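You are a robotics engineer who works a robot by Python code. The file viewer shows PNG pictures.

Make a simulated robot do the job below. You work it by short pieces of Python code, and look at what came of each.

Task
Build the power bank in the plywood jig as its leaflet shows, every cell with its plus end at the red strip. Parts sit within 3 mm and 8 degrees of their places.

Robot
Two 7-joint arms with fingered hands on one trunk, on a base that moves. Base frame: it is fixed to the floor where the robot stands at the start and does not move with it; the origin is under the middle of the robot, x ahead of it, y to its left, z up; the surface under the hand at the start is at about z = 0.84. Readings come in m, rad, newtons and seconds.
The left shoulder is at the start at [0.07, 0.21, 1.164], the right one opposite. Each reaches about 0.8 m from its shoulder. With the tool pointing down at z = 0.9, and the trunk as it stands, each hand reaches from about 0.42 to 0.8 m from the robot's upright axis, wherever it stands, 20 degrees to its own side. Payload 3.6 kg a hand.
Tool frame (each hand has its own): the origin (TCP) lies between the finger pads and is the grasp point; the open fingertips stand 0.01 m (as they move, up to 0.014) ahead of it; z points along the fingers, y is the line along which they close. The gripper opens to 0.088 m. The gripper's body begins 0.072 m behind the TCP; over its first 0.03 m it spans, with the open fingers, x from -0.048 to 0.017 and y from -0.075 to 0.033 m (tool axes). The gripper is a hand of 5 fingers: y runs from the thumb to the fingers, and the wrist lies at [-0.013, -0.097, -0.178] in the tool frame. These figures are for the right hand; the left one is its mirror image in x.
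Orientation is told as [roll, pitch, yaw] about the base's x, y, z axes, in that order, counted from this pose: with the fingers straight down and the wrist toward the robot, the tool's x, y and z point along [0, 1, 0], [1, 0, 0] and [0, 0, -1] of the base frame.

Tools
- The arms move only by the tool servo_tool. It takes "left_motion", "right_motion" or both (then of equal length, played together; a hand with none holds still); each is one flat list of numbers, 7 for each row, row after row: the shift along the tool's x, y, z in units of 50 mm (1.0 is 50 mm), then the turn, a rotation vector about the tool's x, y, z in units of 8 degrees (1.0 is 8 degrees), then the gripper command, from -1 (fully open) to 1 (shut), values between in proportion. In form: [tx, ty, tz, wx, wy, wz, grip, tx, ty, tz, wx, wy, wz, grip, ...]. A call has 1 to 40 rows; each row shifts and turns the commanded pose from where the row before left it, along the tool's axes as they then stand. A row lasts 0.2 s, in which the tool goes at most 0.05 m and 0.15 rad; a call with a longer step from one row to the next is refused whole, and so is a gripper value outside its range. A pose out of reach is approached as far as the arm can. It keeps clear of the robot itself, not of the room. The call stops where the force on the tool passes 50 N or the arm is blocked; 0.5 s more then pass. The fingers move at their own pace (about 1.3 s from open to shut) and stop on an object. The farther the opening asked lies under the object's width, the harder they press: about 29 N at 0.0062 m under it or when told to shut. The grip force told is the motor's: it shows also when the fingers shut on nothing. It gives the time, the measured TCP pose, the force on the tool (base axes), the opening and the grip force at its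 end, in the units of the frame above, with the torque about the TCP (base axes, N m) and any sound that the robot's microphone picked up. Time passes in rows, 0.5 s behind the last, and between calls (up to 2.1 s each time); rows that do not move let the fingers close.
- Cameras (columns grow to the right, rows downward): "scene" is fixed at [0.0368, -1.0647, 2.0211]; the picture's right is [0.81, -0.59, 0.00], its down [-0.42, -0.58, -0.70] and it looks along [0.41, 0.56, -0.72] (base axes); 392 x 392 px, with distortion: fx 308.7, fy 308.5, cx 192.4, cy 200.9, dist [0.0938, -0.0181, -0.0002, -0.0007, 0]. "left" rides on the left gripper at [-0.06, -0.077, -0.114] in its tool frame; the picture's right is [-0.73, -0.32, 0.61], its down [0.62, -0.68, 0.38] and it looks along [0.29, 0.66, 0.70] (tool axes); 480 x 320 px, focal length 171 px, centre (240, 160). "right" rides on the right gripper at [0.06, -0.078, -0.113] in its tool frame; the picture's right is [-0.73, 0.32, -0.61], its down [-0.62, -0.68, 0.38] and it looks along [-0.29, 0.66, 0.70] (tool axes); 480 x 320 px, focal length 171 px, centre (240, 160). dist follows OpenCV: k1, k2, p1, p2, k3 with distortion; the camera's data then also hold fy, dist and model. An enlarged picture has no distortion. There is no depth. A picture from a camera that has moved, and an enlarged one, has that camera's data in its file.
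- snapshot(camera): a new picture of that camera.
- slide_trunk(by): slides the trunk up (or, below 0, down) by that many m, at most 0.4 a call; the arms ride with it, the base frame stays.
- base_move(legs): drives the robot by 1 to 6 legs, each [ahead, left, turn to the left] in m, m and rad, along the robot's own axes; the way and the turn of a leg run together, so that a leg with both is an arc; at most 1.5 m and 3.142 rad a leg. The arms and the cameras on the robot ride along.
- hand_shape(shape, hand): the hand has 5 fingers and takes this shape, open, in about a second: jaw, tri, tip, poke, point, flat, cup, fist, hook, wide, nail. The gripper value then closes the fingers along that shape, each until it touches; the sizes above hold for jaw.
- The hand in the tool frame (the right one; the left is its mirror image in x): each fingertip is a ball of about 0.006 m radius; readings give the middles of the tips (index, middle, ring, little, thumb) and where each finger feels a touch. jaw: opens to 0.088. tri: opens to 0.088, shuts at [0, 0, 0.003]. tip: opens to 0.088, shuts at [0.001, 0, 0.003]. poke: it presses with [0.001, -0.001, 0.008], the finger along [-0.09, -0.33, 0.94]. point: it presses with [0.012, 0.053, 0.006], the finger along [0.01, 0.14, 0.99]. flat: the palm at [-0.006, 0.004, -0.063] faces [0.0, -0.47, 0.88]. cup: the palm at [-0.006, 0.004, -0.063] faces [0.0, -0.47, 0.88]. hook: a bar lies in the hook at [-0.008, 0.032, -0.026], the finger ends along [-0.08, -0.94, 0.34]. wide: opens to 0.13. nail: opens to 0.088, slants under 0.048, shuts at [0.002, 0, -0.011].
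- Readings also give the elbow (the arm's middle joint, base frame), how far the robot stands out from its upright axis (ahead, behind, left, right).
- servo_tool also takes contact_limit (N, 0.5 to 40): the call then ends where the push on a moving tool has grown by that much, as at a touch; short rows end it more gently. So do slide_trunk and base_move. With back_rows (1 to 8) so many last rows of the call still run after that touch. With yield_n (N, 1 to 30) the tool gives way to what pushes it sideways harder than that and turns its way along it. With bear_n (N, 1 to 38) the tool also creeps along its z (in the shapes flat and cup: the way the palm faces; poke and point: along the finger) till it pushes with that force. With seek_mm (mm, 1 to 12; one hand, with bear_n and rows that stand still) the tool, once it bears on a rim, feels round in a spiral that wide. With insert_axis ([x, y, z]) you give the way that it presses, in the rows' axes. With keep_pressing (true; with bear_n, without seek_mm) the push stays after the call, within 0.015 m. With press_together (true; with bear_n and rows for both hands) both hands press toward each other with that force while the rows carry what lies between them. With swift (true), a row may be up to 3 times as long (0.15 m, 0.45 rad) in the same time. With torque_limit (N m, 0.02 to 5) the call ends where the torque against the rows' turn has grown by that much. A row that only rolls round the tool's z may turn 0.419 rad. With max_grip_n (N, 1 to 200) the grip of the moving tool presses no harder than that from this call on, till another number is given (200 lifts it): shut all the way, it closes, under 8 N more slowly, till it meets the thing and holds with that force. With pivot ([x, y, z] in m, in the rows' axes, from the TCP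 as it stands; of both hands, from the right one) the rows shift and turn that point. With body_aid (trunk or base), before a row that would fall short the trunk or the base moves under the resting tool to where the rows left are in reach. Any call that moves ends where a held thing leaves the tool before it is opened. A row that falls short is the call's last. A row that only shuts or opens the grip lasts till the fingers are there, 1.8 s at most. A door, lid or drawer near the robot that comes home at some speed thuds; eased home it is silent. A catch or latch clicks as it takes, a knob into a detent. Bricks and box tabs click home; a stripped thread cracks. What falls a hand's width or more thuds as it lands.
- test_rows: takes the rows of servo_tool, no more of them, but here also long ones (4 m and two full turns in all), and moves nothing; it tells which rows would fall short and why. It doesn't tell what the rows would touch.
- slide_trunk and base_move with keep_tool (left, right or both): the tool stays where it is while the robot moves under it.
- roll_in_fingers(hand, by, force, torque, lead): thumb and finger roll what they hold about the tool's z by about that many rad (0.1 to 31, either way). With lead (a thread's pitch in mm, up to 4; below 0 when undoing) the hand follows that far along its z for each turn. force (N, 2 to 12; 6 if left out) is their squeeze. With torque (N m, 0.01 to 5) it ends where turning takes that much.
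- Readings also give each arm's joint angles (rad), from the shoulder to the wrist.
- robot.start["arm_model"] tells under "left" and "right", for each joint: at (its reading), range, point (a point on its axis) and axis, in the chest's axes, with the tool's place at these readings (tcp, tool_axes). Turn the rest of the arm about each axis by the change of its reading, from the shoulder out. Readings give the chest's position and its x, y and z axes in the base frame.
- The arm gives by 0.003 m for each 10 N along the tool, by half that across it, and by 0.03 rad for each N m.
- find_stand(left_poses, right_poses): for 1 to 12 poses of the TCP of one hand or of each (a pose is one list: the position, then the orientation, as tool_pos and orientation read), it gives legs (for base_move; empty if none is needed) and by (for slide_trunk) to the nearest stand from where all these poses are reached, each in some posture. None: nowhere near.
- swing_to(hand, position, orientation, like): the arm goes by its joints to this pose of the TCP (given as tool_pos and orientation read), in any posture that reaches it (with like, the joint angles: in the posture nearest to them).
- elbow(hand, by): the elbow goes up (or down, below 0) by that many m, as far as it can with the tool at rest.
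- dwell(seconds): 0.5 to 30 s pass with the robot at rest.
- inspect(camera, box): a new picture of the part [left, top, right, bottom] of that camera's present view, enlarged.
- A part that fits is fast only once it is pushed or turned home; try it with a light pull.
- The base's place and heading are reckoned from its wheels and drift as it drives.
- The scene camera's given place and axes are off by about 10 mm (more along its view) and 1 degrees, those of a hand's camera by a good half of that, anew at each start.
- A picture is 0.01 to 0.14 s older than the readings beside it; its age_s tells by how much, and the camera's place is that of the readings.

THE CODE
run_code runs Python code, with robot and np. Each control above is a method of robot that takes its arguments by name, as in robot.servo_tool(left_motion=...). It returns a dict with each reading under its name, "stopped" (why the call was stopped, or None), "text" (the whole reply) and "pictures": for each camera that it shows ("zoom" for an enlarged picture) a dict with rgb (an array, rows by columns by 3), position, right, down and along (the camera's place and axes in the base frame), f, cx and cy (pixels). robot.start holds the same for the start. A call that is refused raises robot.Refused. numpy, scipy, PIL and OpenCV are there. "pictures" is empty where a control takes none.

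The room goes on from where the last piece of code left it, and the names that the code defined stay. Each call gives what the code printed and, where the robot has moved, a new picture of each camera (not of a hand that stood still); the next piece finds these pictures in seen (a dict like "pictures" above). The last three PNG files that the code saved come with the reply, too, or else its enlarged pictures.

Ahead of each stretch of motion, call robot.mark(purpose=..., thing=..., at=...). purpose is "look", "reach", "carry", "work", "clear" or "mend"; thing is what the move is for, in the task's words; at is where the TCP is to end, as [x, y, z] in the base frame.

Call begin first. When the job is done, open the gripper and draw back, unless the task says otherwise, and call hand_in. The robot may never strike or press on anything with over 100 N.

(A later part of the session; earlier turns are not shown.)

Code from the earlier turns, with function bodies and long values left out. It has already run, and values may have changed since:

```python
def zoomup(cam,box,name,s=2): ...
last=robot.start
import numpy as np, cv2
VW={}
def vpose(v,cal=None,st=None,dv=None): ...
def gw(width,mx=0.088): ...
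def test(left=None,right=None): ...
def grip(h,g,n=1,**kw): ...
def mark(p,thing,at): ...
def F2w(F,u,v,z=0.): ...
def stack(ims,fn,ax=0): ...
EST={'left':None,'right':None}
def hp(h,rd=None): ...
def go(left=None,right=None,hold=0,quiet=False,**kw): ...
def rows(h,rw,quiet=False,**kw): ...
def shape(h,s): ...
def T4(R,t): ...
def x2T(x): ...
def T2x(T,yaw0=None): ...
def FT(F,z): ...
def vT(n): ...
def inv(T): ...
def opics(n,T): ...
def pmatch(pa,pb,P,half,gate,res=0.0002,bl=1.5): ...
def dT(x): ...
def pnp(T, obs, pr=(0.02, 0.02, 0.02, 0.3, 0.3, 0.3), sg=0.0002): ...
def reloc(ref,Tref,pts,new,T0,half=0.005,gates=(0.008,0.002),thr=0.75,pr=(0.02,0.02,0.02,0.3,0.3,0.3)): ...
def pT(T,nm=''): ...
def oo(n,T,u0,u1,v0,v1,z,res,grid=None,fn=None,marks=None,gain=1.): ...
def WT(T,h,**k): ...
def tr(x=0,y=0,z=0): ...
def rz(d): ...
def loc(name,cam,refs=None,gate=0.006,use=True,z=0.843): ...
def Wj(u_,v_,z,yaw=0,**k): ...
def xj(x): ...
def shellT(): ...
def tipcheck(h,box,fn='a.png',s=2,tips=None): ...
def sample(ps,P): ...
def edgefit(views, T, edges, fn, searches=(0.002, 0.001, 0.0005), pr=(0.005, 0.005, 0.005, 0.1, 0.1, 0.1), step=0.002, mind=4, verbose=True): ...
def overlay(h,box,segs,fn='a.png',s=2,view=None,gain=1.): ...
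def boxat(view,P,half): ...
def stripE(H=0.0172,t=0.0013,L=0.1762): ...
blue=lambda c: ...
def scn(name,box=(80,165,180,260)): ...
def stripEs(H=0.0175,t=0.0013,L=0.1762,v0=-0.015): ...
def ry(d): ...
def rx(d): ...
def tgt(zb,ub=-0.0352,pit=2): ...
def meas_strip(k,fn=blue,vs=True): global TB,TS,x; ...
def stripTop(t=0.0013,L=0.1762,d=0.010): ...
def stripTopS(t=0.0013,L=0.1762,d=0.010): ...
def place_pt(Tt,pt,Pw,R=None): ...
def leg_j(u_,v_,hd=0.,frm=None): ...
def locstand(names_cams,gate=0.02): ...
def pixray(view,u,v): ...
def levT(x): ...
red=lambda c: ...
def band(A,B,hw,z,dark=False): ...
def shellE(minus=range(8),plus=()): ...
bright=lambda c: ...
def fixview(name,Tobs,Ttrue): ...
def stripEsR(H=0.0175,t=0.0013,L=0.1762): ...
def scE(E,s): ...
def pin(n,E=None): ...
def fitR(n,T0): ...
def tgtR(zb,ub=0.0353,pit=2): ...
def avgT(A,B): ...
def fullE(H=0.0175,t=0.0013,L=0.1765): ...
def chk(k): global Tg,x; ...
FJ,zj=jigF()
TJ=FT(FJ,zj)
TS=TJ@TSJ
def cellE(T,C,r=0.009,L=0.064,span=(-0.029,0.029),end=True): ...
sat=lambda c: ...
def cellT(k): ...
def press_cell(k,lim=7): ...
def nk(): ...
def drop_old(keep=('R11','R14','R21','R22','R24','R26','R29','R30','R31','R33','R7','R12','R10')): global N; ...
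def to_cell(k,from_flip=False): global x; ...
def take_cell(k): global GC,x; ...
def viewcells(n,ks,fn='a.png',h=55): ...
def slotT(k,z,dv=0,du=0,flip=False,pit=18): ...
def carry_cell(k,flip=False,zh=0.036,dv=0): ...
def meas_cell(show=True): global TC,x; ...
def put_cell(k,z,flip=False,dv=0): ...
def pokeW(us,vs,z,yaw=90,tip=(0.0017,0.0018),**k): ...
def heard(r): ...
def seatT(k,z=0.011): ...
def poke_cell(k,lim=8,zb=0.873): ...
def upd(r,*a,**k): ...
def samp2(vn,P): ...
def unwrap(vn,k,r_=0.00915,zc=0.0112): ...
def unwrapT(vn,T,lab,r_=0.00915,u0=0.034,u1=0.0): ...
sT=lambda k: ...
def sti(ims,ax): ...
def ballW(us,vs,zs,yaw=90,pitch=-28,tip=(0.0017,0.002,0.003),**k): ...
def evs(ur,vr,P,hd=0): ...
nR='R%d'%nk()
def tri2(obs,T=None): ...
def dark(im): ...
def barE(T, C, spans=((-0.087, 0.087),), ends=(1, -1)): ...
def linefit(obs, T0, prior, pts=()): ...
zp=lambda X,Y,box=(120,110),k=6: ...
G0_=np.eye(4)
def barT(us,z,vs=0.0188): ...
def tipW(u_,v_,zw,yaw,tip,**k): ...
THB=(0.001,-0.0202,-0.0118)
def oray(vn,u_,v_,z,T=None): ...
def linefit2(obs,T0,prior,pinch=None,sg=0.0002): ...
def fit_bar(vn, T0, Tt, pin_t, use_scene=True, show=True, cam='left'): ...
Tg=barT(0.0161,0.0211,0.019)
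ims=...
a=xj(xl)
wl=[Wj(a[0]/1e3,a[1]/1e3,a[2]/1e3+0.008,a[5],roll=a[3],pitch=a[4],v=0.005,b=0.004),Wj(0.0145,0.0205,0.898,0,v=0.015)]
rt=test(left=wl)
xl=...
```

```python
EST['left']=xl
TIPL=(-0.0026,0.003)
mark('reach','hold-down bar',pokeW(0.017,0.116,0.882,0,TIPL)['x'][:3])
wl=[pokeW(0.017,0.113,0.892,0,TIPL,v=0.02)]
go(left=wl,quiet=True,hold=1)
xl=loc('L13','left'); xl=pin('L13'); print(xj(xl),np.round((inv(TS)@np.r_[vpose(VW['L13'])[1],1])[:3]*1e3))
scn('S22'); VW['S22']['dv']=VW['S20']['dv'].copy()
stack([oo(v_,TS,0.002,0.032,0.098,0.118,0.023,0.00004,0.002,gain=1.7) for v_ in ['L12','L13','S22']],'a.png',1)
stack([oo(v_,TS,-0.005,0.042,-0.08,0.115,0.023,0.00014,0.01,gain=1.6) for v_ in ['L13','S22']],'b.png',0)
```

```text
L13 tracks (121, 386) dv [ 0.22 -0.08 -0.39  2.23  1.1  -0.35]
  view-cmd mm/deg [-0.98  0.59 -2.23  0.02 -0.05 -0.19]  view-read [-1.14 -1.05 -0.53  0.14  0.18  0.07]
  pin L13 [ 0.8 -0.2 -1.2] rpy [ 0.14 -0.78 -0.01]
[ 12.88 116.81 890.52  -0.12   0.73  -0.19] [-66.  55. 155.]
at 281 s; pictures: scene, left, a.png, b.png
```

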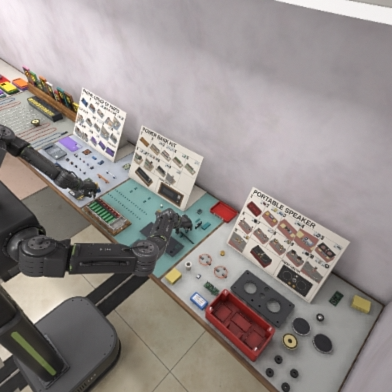

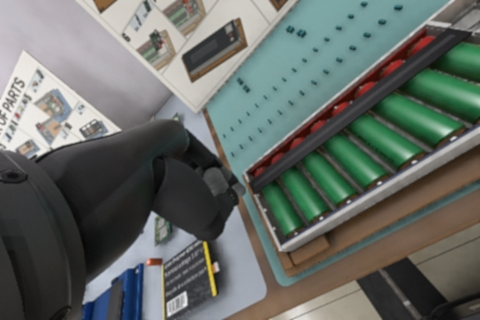

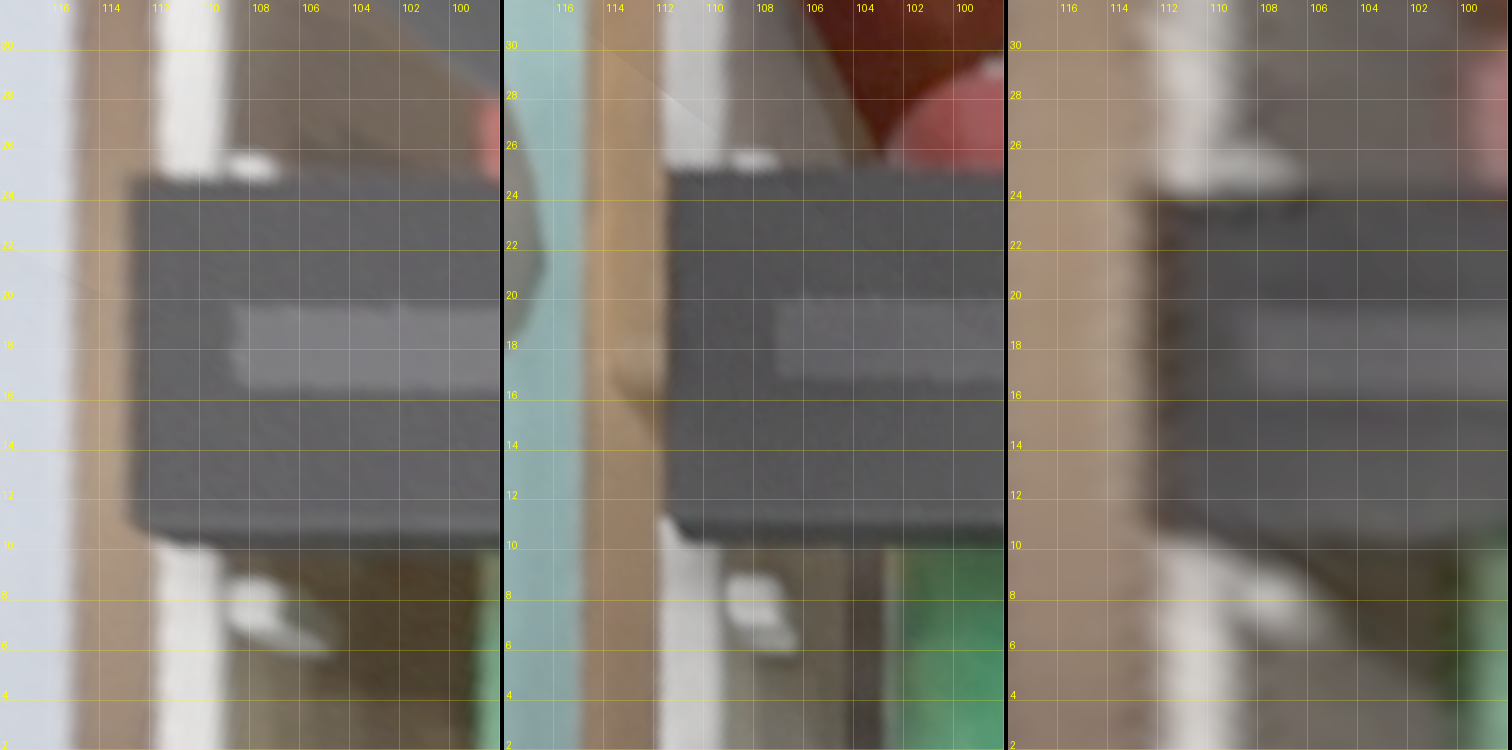

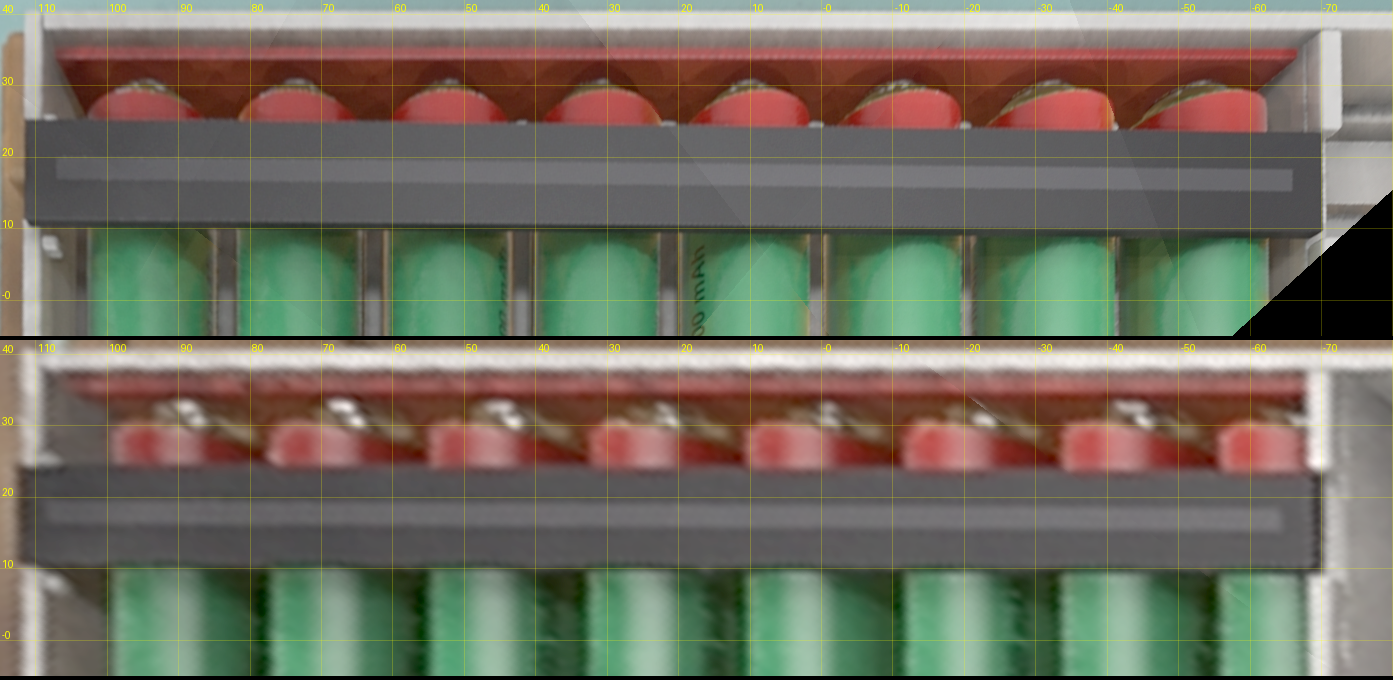

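```python
EST['left']=xl
BLL=(-0.0026,0.0036,0.0025)
d_=np.array([-0.38,-0.925]); c_=np.array([0.0238,0.1108])
p0=c_-d_*0.0085; p1=c_+d_*0.0012
mark('mend','hold-down bar',ballW(p1[0],p1[1],0.0291,0,-20,BLL)['x'][:3])
wl=[ballW(p0[0],p0[1],0.035,0,-20,BLL,v=0.01,b=0.002),ballW(p0[0],p0[1],0.0293,0,-20,BLL,v=0.004)]
rt=test(left=wl)
if 'every row' in rt['text']:
    r=go(left=wl,hold=1); xl=loc('L14','left'); xl=pin('L14')
    print('ball',np.round((inv(TS)@x2T(xl)@np.r_[BLL,1])[:3]*1e3,1),np.round(p0*1e3,1),r['left_fingertips'][0])
    overlay('left',boxat('L14',(TS@np.r_[c_,0.024,1])[:3],40),[],'a.png',view='L14',s=2,gain=1.5)
```

```text
rows 6 every row is in reach
left fingertips at the last pose, as now bent (base frame): [[0.312, 0.133, 0.875], [0.292, 0.139, 0.913], [0.284, 0.15, 0.919], [0.279, 0.159, 0.924], [0.297, 0.126, 0.909]]
stopped: None | t 282.8 ["left joints allow a turn about the tool's z of: [5.061, -0.175]"]
  left [0.3003 0.1222 0.8776] [  0.06 -20.74  10.44] F [0.4, 0.0, 0.6] T [0.02, 0.02, -0.01] w 0.0001 gf 0.0 mrg 0.31 
  err mm/deg left [ 1.36 -0.54 -0.31  0.06 -0.74 -0.03]
L14 tracks (47, 143) dv [-0.78 -0.42 -1.81  1.88  2.99 -2.03]
  view-cmd mm/deg [ 0.7  -0.54 -0.87  0.35 -0.63 -0.2 ]  view-read [-0.67 -0.01 -0.56  0.29  0.11 -0.17]
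  pin L14 [ 1.5  0.5 -1.4] rpy [-0.27 -0.81 -0.68]
ball [ 25.2 117.7  30. ] [ 27.  118.7] [-0.0025, 0.0005, 0.003]
at 283 s; pictures: scene, left, a.png
```

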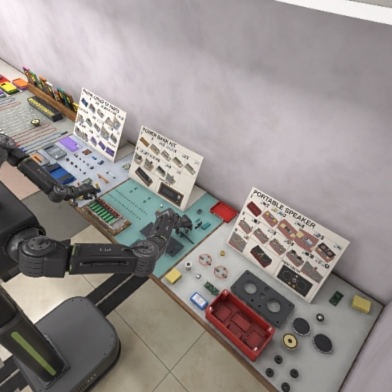

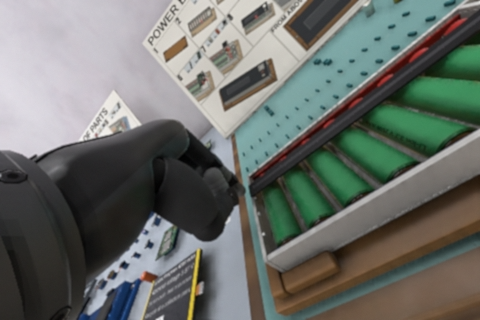

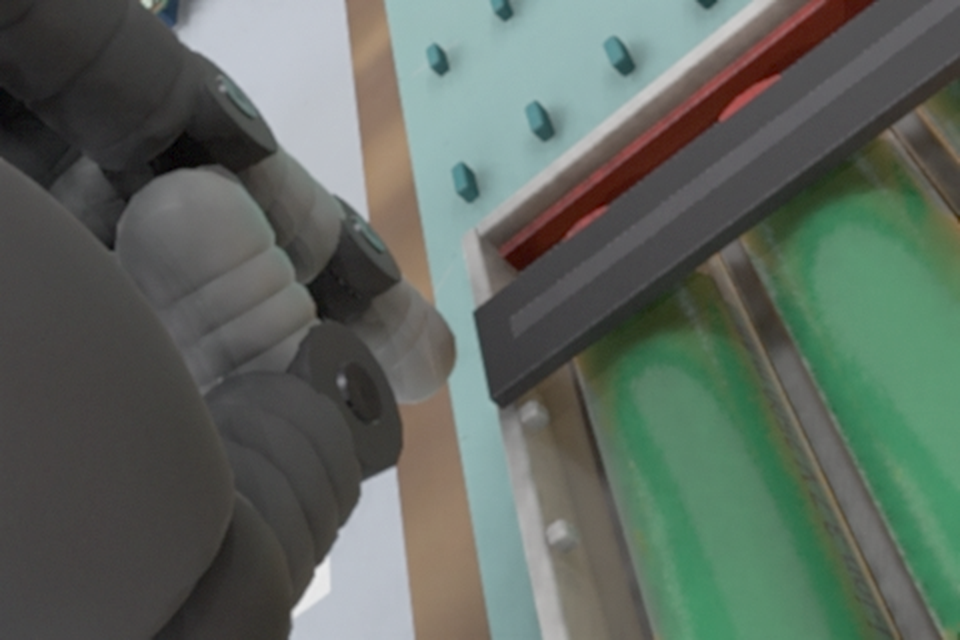

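```python
scn('S22'); VW['S22']['dv']=VW['S20']['dv'].copy()
stack([oo(v_,TS,0.005,0.045,0.098,0.132,0.0246,0.00006,0.005,gain=1.5) for v_ in ['L14','S22']],'a.png',1)
C=vpose(VW['L14'])[1]; print(np.round((inv(TS)@np.r_[C,1])[:3]*1e3,1))
for tp in [BLL,(-0.0025,0.0005,0.003)]:
    q=(inv(TS)@x2T(xl)@np.r_[tp,1])[:3]; c=(inv(TS)@np.r_[C,1])[:3]; s=(0.0246-c[2])/(q[2]-c[2]); print(np.round(q*1e3,1),'seen at',np.round((c+s*(q-c))*1e3,1))
```

```text
[-91.5  56.1 108.1]
[ 25.2 117.7  30. ] seen at [ 33.3 122.   24.6]
[ 22.4 117.8  28.5] seen at [ 28.  120.8  24.6]
at 283 s; pictures: a.png
```

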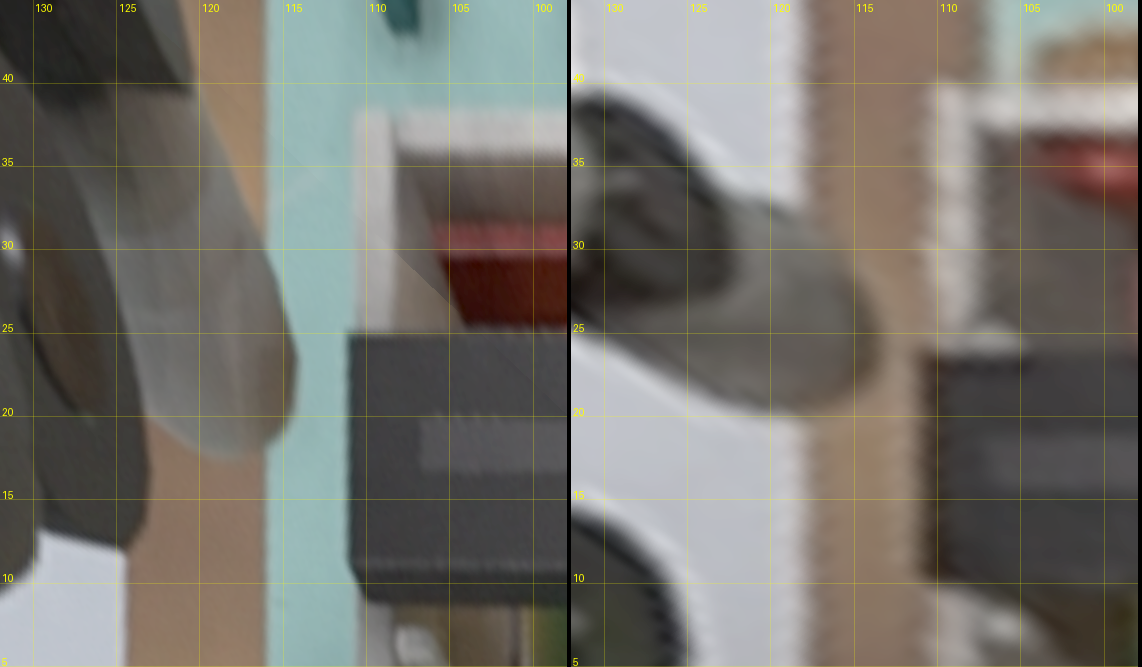

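```python
def rel(h,ds,g,**kw):
    # rows of shifts given in shell axes (mm), no turn
    Rt=x2T(hp(h))[:3,:3]
    return rows(h,[list(Rt.T@TS[:3,:3]@np.array(d_)*1e-3/0.05)+[0,0,0,g] for d_ in ds],**kw)
r=rel('left',[(-0.5,-1,3.5),(-1.5,-3.5,2),(-1,-2.7,0)]+[(0,0,-1.0)]*8,-1,contact_limit=1.8)
print(xj(hp('left')),r['left_fingertips'][0])
zoomup('left',[205,150,295,230],'a.png',2)
```

```text
stopped: stopped in row 8 (left hand): the force on the tool changed by as much as was asked; the commanded pose now lies on the row's line, as far along as the tool got | t 284.9 ["left joints allow a turn about the tool's z of: [5.061, -0.175]", "stopped in row 8 (left hand): the force on the tool changed by as much as was asked; the commanded pose now lies on the row's line, as far along as the tool got"]
  left [0.2973 0.1159 0.8819] [  0.23 -20.68  10.32] F [0.1, 0.3, 0.0] T [0.03, -0.02, -0.01] w 0.0001 gf 0.1 mrg 0.28 
[ 19.9  114.99 881.9    0.23 -20.68  -0.14] [-0.0026, -0.0014, 0.0014]
at 285 s; pictures: scene, left, a.png
```

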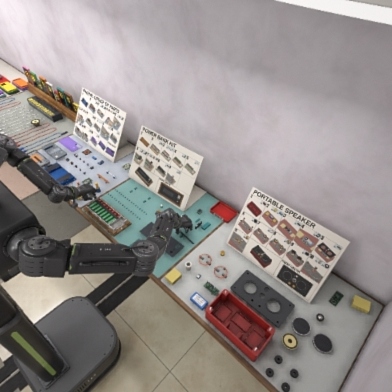

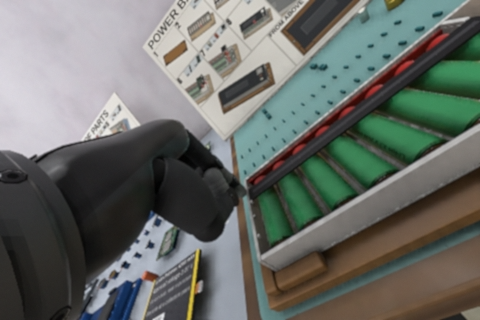

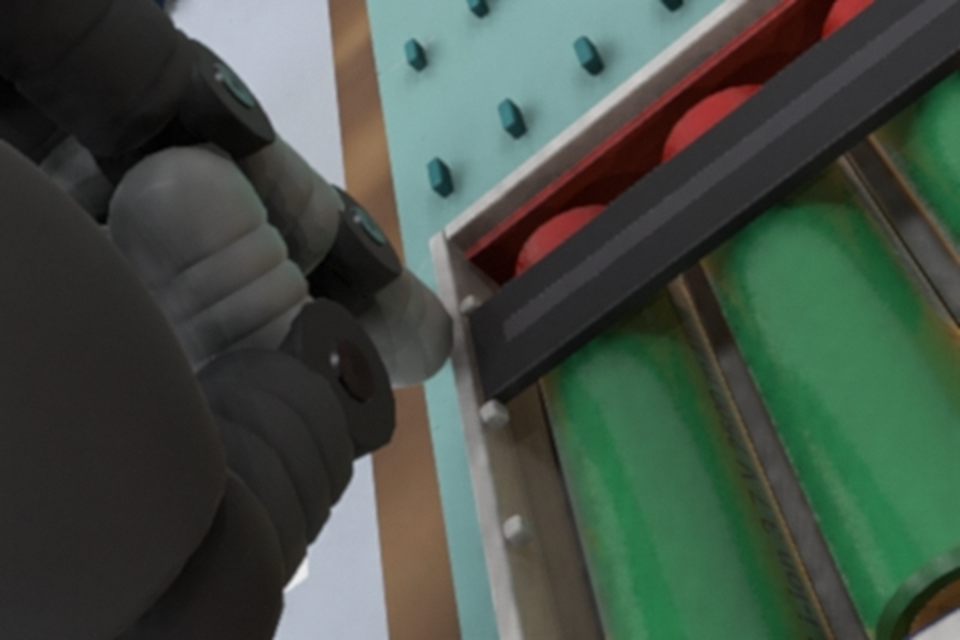

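```python
BLL=(-0.0026,0.0,0.003)
mark('work','hold-down bar',ballW(0.0162,0.019,0.029,0,-20,BLL)['x'][:3])
wl=[ballW(0.019,0.108,0.038,0,-20,BLL,v=0.006,b=0.004),ballW(0.0162,0.019,0.037,0,-20,BLL,v=0.025)]
r=go(left=wl,hold=1,quiet=True); xl=loc('L15','left'); print(xj(xl))
scn('S22'); VW['S22']['dv']=VW['S20']['dv'].copy()
stack([oo(v_,TS,-0.005,0.042,-0.08,0.115,0.022,0.00014,0.01,gain=1.6) for v_ in ['L15','S22']],'b.png',0)
```

```text
L15 tracks (56, 212) dv [-0.66 -1.75  0.46 -0.14  2.76  0.14]
  view-cmd mm/deg [-1.05 -2.7  -0.91  0.02  0.12  0.1 ]  view-read [-1.76 -0.73 -0.02  0.08  0.23  0.02]
[ 13.67  19.29 886.48   0.02 -19.88   0.1 ]
at 287 s; pictures: scene, left, b.png
```

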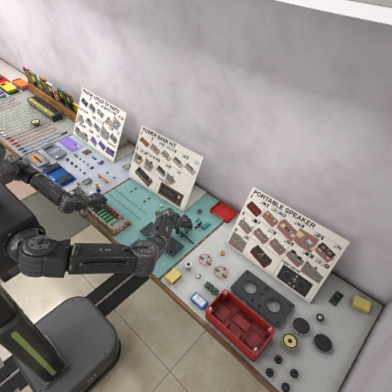

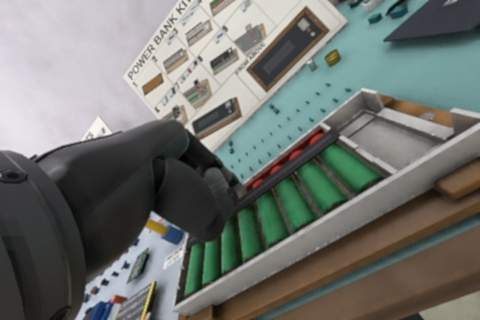

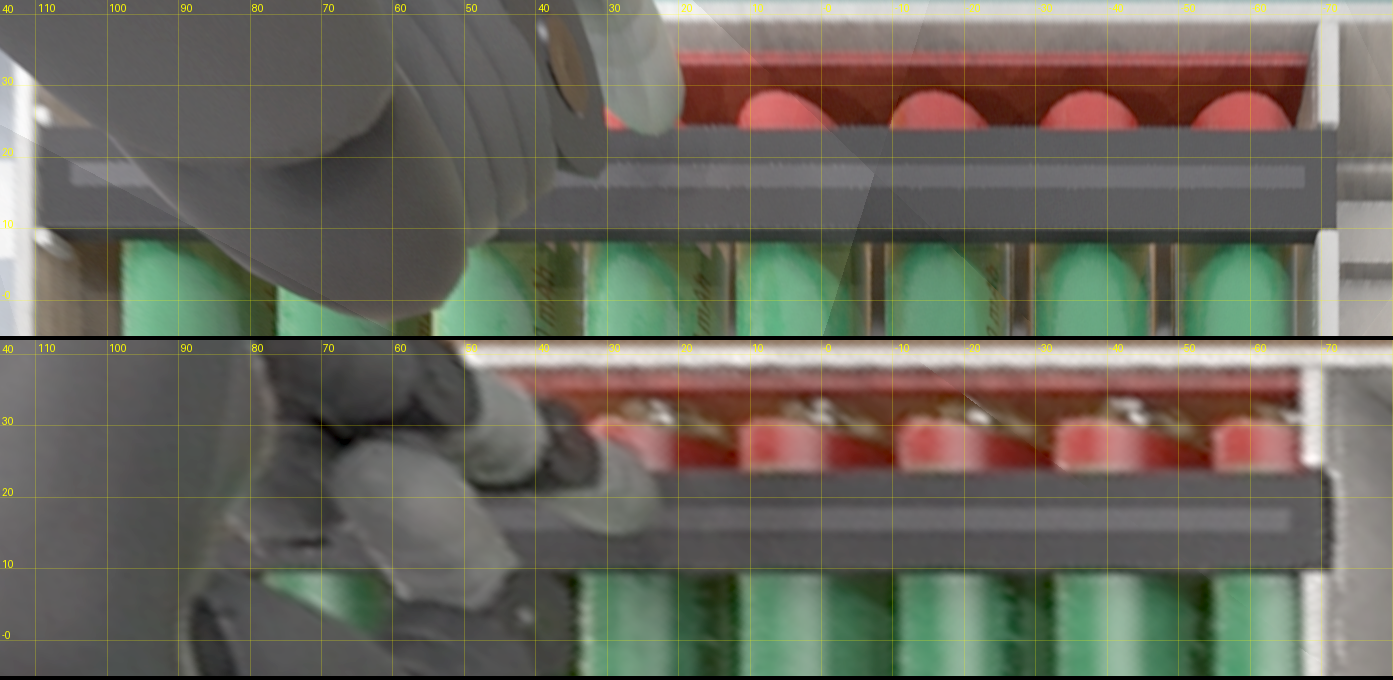

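```python
EST['left']=xl
r=go(left=[ballW(0.0162,0.019,0.023,0,-20,BLL,v=0.003)],contact_limit=8)
print(xj(hp('left')),r['left_fingertips'][0])
```

```text
>>> HEARD 288.9 ['heard: snap']
stopped: stopped in row 6 (left hand): the force on the tool changed by as much as was asked; the commanded pose now lies on the row's line, as far along as the tool got | t 288.9 ['heard: snap', "left joints allow a turn about the tool's z of: [1.571, 0.0]", "stopped in row 6 (left hand): the force on the tool changed by as much as was asked; the commanded pose now lies on the row's line, as far along as the tool got"]
  left [0.3116 0.024  0.8802] [ -0.06 -20.23  10.55] F [-0.7, 0.6, 0.9] T [0.01, -0.01, 0.03] w 0.0001 gf 0.1 mrg 0.09 
  err mm/deg left [ 2.09  0.71  6.81 -0.06 -0.23  0.09]
[ 17.29  22.06 880.2   -0.06 -20.23   0.09] [-0.0015, 0.0013, 0.0031]
at 289 s; pictures: scene, left
```

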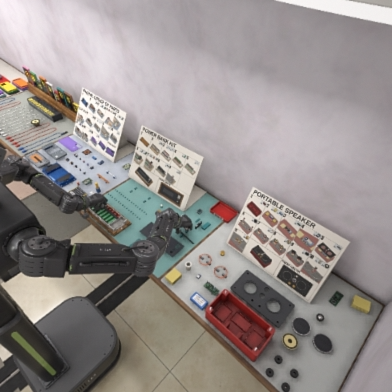

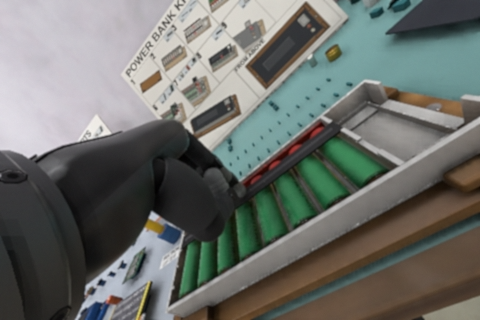

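```python
mark('clear','hold-down bar',F2w(FJ,0.0,0.22,0.935))
wl=[Wj(0.017,0.026,0.90,0,pitch=-12,v=0.015,b=0.015),Wj(0.0,0.22,0.935,-25)]
rt=test(left=wl)
if 'every row' in rt['text']:
    go(left=wl,quiet=True)
    nR='R%d'%nk(); x=loc(nR,'right'); EST['right']=x
    mark('reach','hold-down bar',tipW(0.174,-0.3405,0.847,-6,THB)['x'][:3])
    r=go(right=[tipW(0.1728,-0.3405,0.858,-6,THB,v=0.004,b=0.002),tipW(0.174,-0.3405,0.8485,-6,THB,v=0.002)],contact_limit=3)
    drop_old(); nR='R%d'%nk(); x=loc(nR,'right'); print(xj(x),r['right_fingertips'])
    oo(nR,TJ,0.15,0.23,-0.44,-0.23,-0.0076,0.00015,0.01,'a.png',gain=1.5); zoomup('right',[100,110,310,260],'b.png',3)
```

```text
rows 8 every row is in reach
left fingertips at the last pose, as now bent (base frame): [[0.266, 0.223, 0.932], [0.264, 0.234, 0.974], [0.264, 0.247, 0.981], [0.265, 0.257, 0.987], [0.261, 0.221, 0.969]]
R70 tracks (49, 107) dv [ 1.64 -0.87 -0.01  1.18 -1.56 -1.67]
  view-cmd mm/deg [-0.38 -0.85  3.94  0.09 -0.77 -0.39]  view-read [-0.35 -0.42 -0.86  0.03  0.09 -0.06]
stopped: None | t 294.0 ["right joints allow a turn about the tool's z of: [1.396, -0.349]"]
  right [ 0.5522 -0.3041  0.8375] [0.   0.   4.65] F [1.2, 0.6, 0.2] T [0.02, 0.0, 0.02] w 0.0262 gf 0.1 mrg 0.65 
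  err mm/deg right [ 0.43 -0.59  0.8   0.    0.    0.18]
R71 tracks (26, 83) dv [ 1.25 -0.12  0.68  1.24  0.06 -0.41]
  view-cmd mm/deg [ 0.26 -0.28  0.65  0.03 -0.12  0.13]  view-read [-0.18  0.32 -0.15  0.03 -0.12 -0.05]
[ 194.19 -343.92  837.35    0.03   -0.12   -5.87] [[0.002, 0.0182, -0.0101], [-0.0068, -0.0024, -0.04], [-0.0204, -0.0061, -0.0466], [-0.0312, -0.007, -0.0513], [0.0006, -0.0199, -0.0122]]
at 294 s; pictures: scene, right, left, a.png, b.png
```

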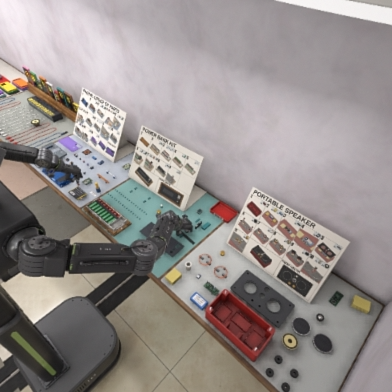

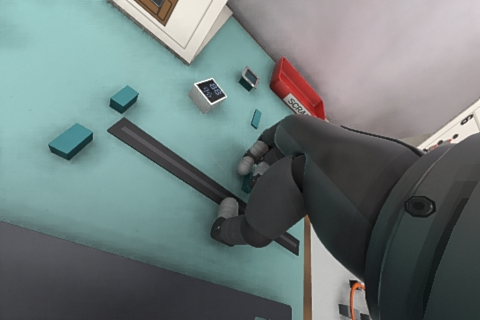

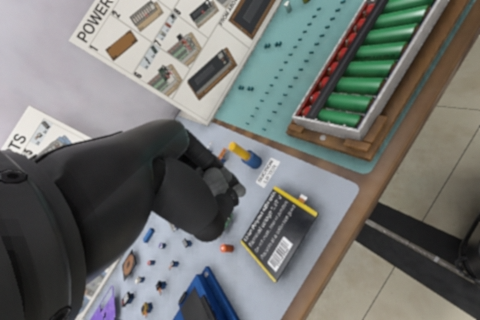

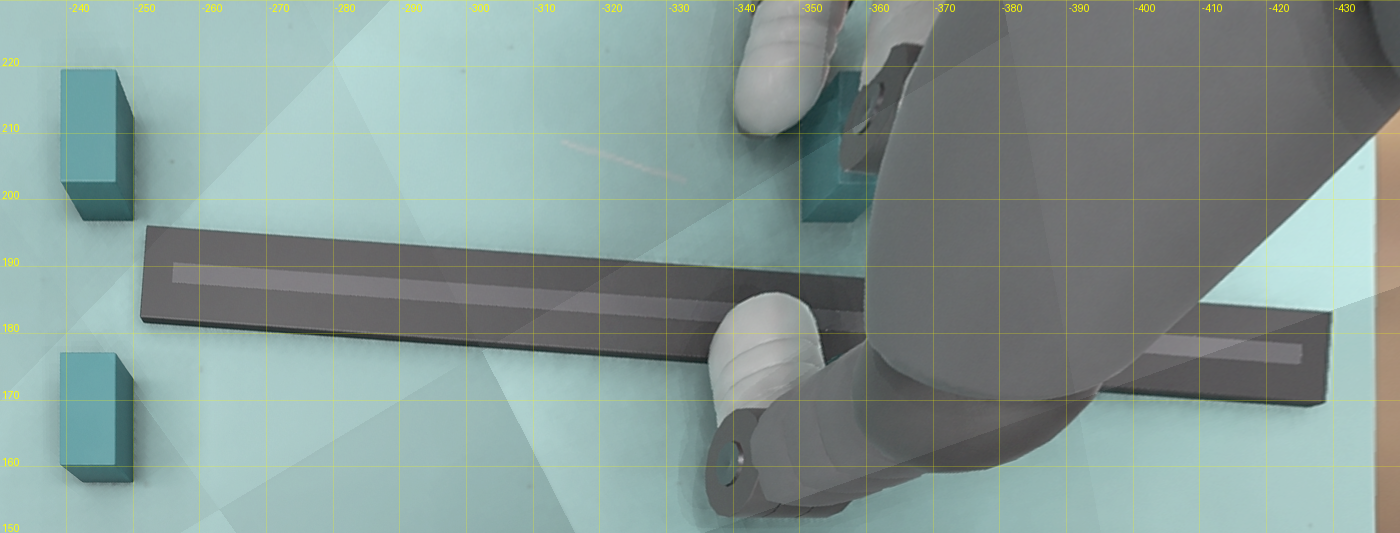

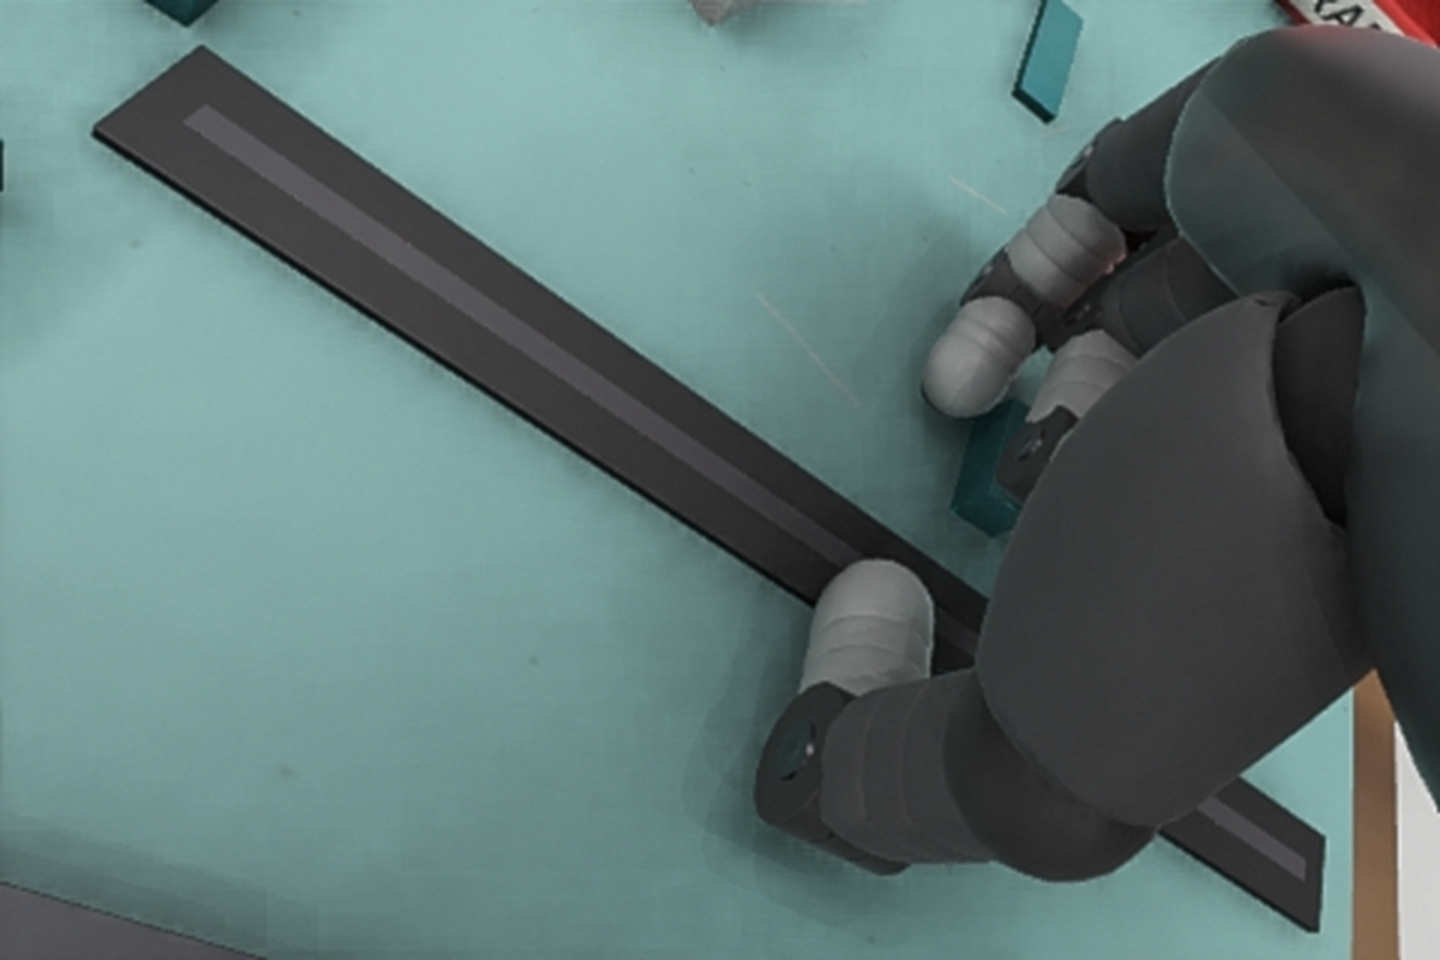

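```python
EST['right']=x
B2=TJ@tr(0.1828,-0.3405,-0.0084)@rz(-4.2)
r=go(right=[Wj(0.1838,-0.3412,0.8378,-4.4,v=0.004)],quiet=True)
g_=gw(0.026)
r=rows('right',[[0,0,0,0,0,0,g_]]*3,bear_n=3)
print(xj(hp('right')),r['right_fingertips'])
zoomup('right',[170,130,300,260],'b.png',2)
```

```text
stopped: None | t 296.2 ['right_mean force: [-0.44, -0.01, 1.07]', 'right_touch: [[0.0044, 0.0161, -0.0051], -, -, -, -]', "right joints allow a turn about the tool's z of: [1.396, -0.349]"]
  right [ 0.5407 -0.3017  0.8351] [-0.34  0.06  5.68] F [0.7, -0.5, 2.5] T [0.05, -0.05, -0.04] w 0.0264 gf 0.1 mrg 0.64 
[ 183.41 -339.81  835.1    -0.34    0.06   -4.78] [[0.0019, 0.0197, -0.0111], [-0.0068, -0.0024, -0.04], [-0.0204, -0.0061, -0.0466], [-0.0312, -0.007, -0.0513], [0.0006, -0.0199, -0.0122]]
at 296 s; pictures: scene, right, b.png
```

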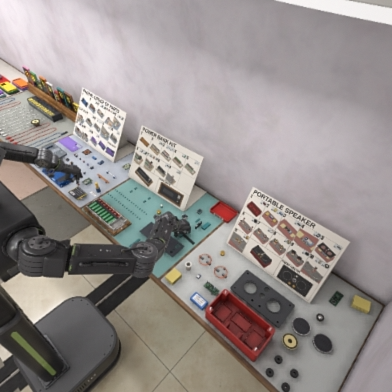

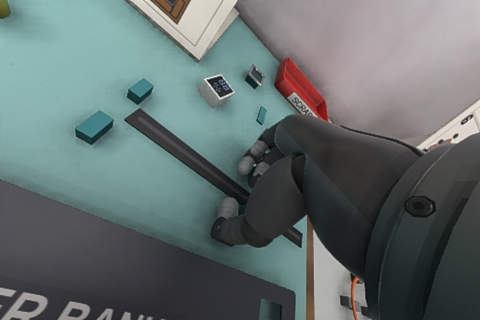

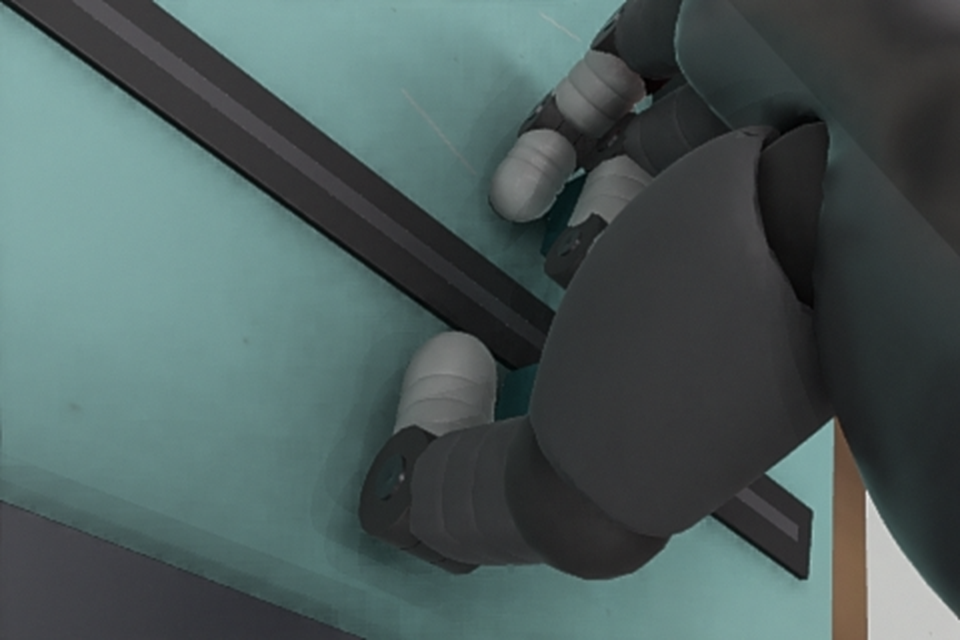

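```python
r=rows('right',[[0,0,0,0,0,0,g_]]*2,bear_n=3.5)
r=rows('right',[[0,0,0,0,0,0,1]],bear_n=3,max_grip_n=5)
print(r['right_fingertips'])
if r['right_width']>0.004:
    mark('carry','hold-down bar',barT(-0.0161,0.0211)[:3,3]-[0,0,0.005])
    r=rows('right',[[0,0,-0.004/0.05,0,0,0,1]]+[[0,0,-0.008/0.05,0,0,0,1]]*3)
    drop_old(); nR='R%d'%nk(); x=loc(nR,'right'); print(xj(x),r['right_fingertips'])
zoomup('right',[100,100,330,270],'b.png',3)
```

```text
stopped: None | t 296.7 ['right_mean force: [0.95, -0.45, 3.63]', 'right_touch: [[0.0046, 0.016, -0.005], -, -, -, -]', "right joints allow a turn about the tool's z of: [1.396, -0.349]"]
  right [ 0.5409 -0.3016  0.8349] [-0.34 -0.06  5.68] F [0.4, -0.5, 3.1] T [-0.02, -0.07, -0.03] w 0.0264 gf 0.2 mrg 0.64 
stopped: None | t 298.0 ['right_touch: [[0.0013, 0.0045, -0.0046], -, -, -, [0.0, -0.0086, -0.0064]]', "right joints allow a turn about the tool's z of: [1.396, -0.349]"]
  right [ 0.5408 -0.3014  0.8354] [-0.34  0.06  5.68] F [1.0, 0.2, 2.1] T [-0.03, -0.01, 0.01] w 0.0091 gf 4.9 mrg 0.64 
[[0.0028, 0.0091, -0.01], [-0.0068, -0.0024, -0.04], [-0.0215, -0.0066, -0.0469], [-0.0312, -0.007, -0.0513], [0.0026, -0.0145, -0.0109]]
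stopped: None | t 299.4 ['right_touch: [[-0.0014, 0.0048, -0.0046], -, -, -, [-0.0003, -0.0087, -0.0059]]', "right joints allow a turn about the tool's z of: [1.571, -0.349]"]
  right [ 0.5405 -0.3018  0.8636] [-0.23 -0.06  5.68] F [0.4, 0.5, 0.1] T [0.02, 0.01, 0.02] w 0.0078 gf 4.9 mrg 0.57 
R72 tracks (55, 143) dv [ 1.68 -0.43  0.5   0.71 -0.35 -2.12]
  view-cmd mm/deg [ 0.65 -0.61  0.22  0.03 -0.03 -0.1 ]  view-read [ 0.65 -0.61  0.22  0.03 -0.03 -0.1 ]
[ 183.7  -340.69  863.82   -0.2    -0.09   -4.88] [[0.0028, 0.0091, -0.01], [-0.0069, -0.0021, -0.0484], [-0.0205, -0.0031, -0.0533], [-0.0309, -0.0056, -0.0583], [0.0026, -0.0145, -0.0109]]
at 299 s; pictures: scene, right, b.png
```

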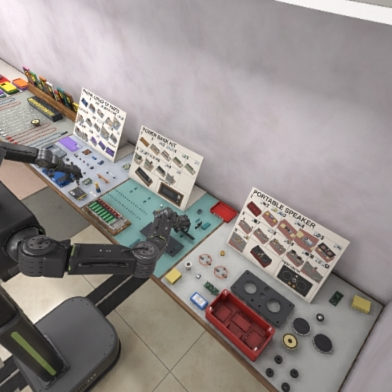

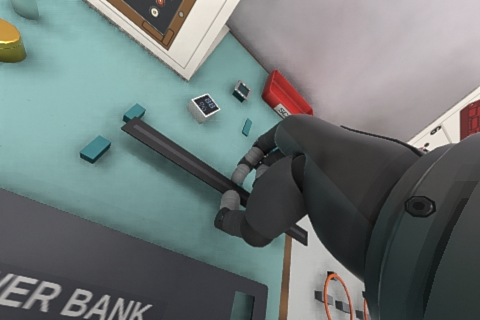

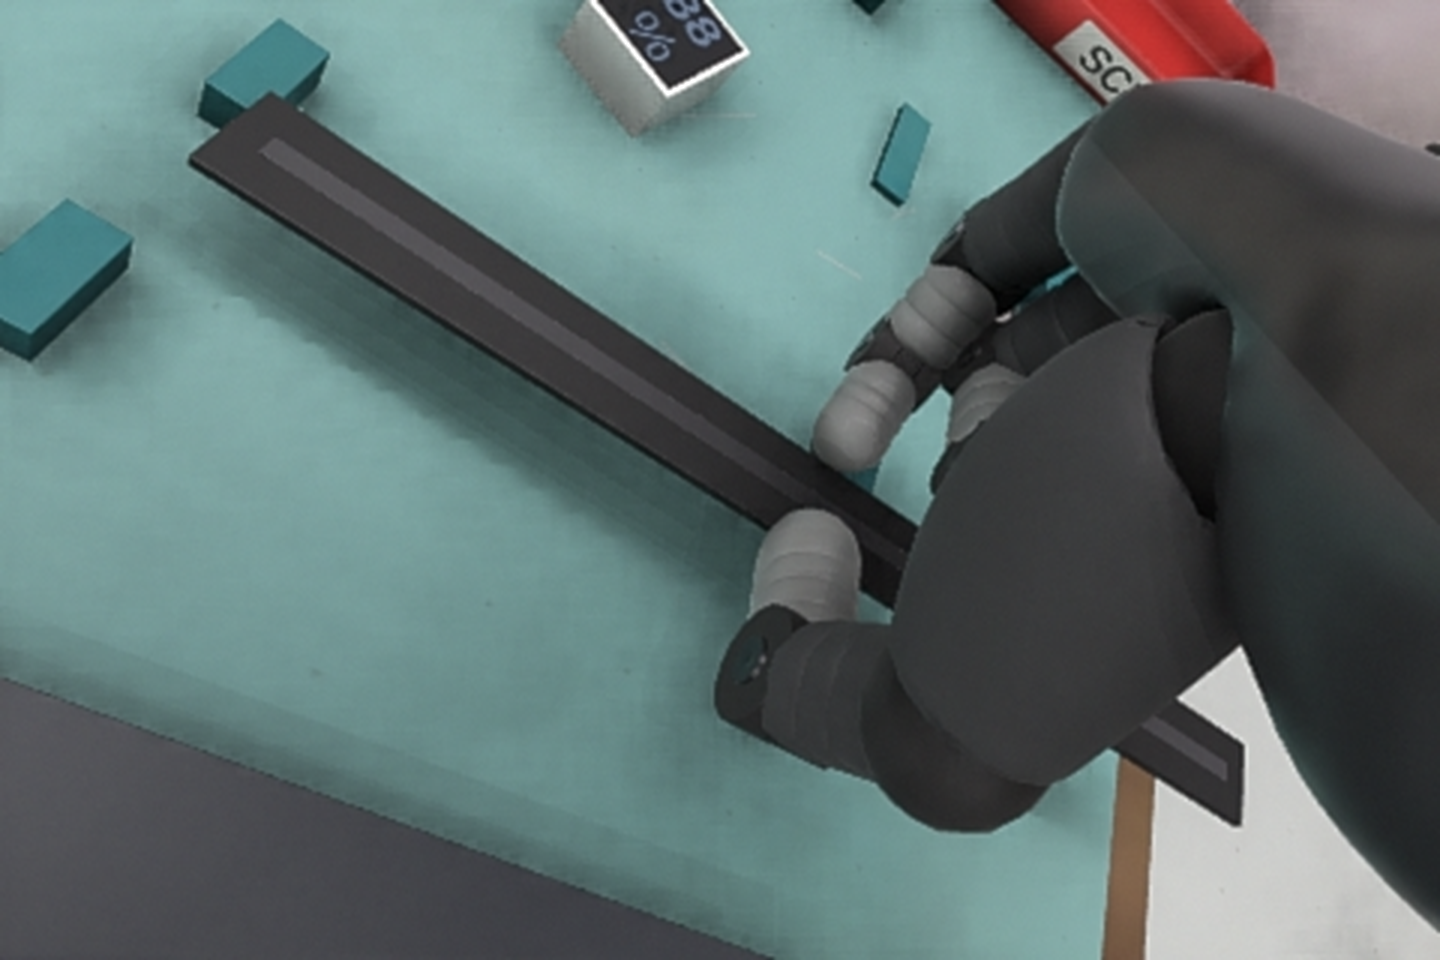

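```python
BL=0.1800
Tr_=x2T(x); G0_[:3,3]=[0,-0.002,-0.0052]; Tb=Tr_@G0_
def lumneg(c): return -np.log(c[...,1]+20)*100
C=vpose(VW[nR])[1]
for sr in [(0.006,0.003,0.001),(0.001,0.0005)]:
    Tb=edgefit(nR,Tb,barE(Tb,C,spans=((0.012,0.086),(-0.086,-0.075))),lumneg,searches=sr,pr=(0.0007,0.003,0.0007,0.2,0.05,0.1),step=0.002,verbose=True)
GR=inv(Tr_)@Tb; pT(GR,'GR'); pT(inv(TJ)@Tb,'bar')
overlay('right',[100,100,330,270],[(Tb,barE(Tb,C))],'a.png',view=nR,s=3,gain=1.3)
```

```text
edges n/med|err|mm [(37, 0.01), (5, 0.01), (37, 0.02), (5, 0.01), (4, 0.04), (5, 0.02)] shift [-0.36 -0.52 -1.31 -3.3  -0.17  2.21]
  edges n/med|err|mm [(37, 0.01), (5, 0.01), (37, 0.02), (5, 0.01), (4, 0.04), (5, 0.02)] shift [ 0.01  0.   -0.02 -0.01 -0.01 -0.  ]
GR [-0.5 -2.3 -3.9] rpy [176.69   0.12  87.79]
bar [ 181.3 -341.    18.9] rpy [-3.51 -0.2  -2.67]
at 299 s; pictures: a.png
```

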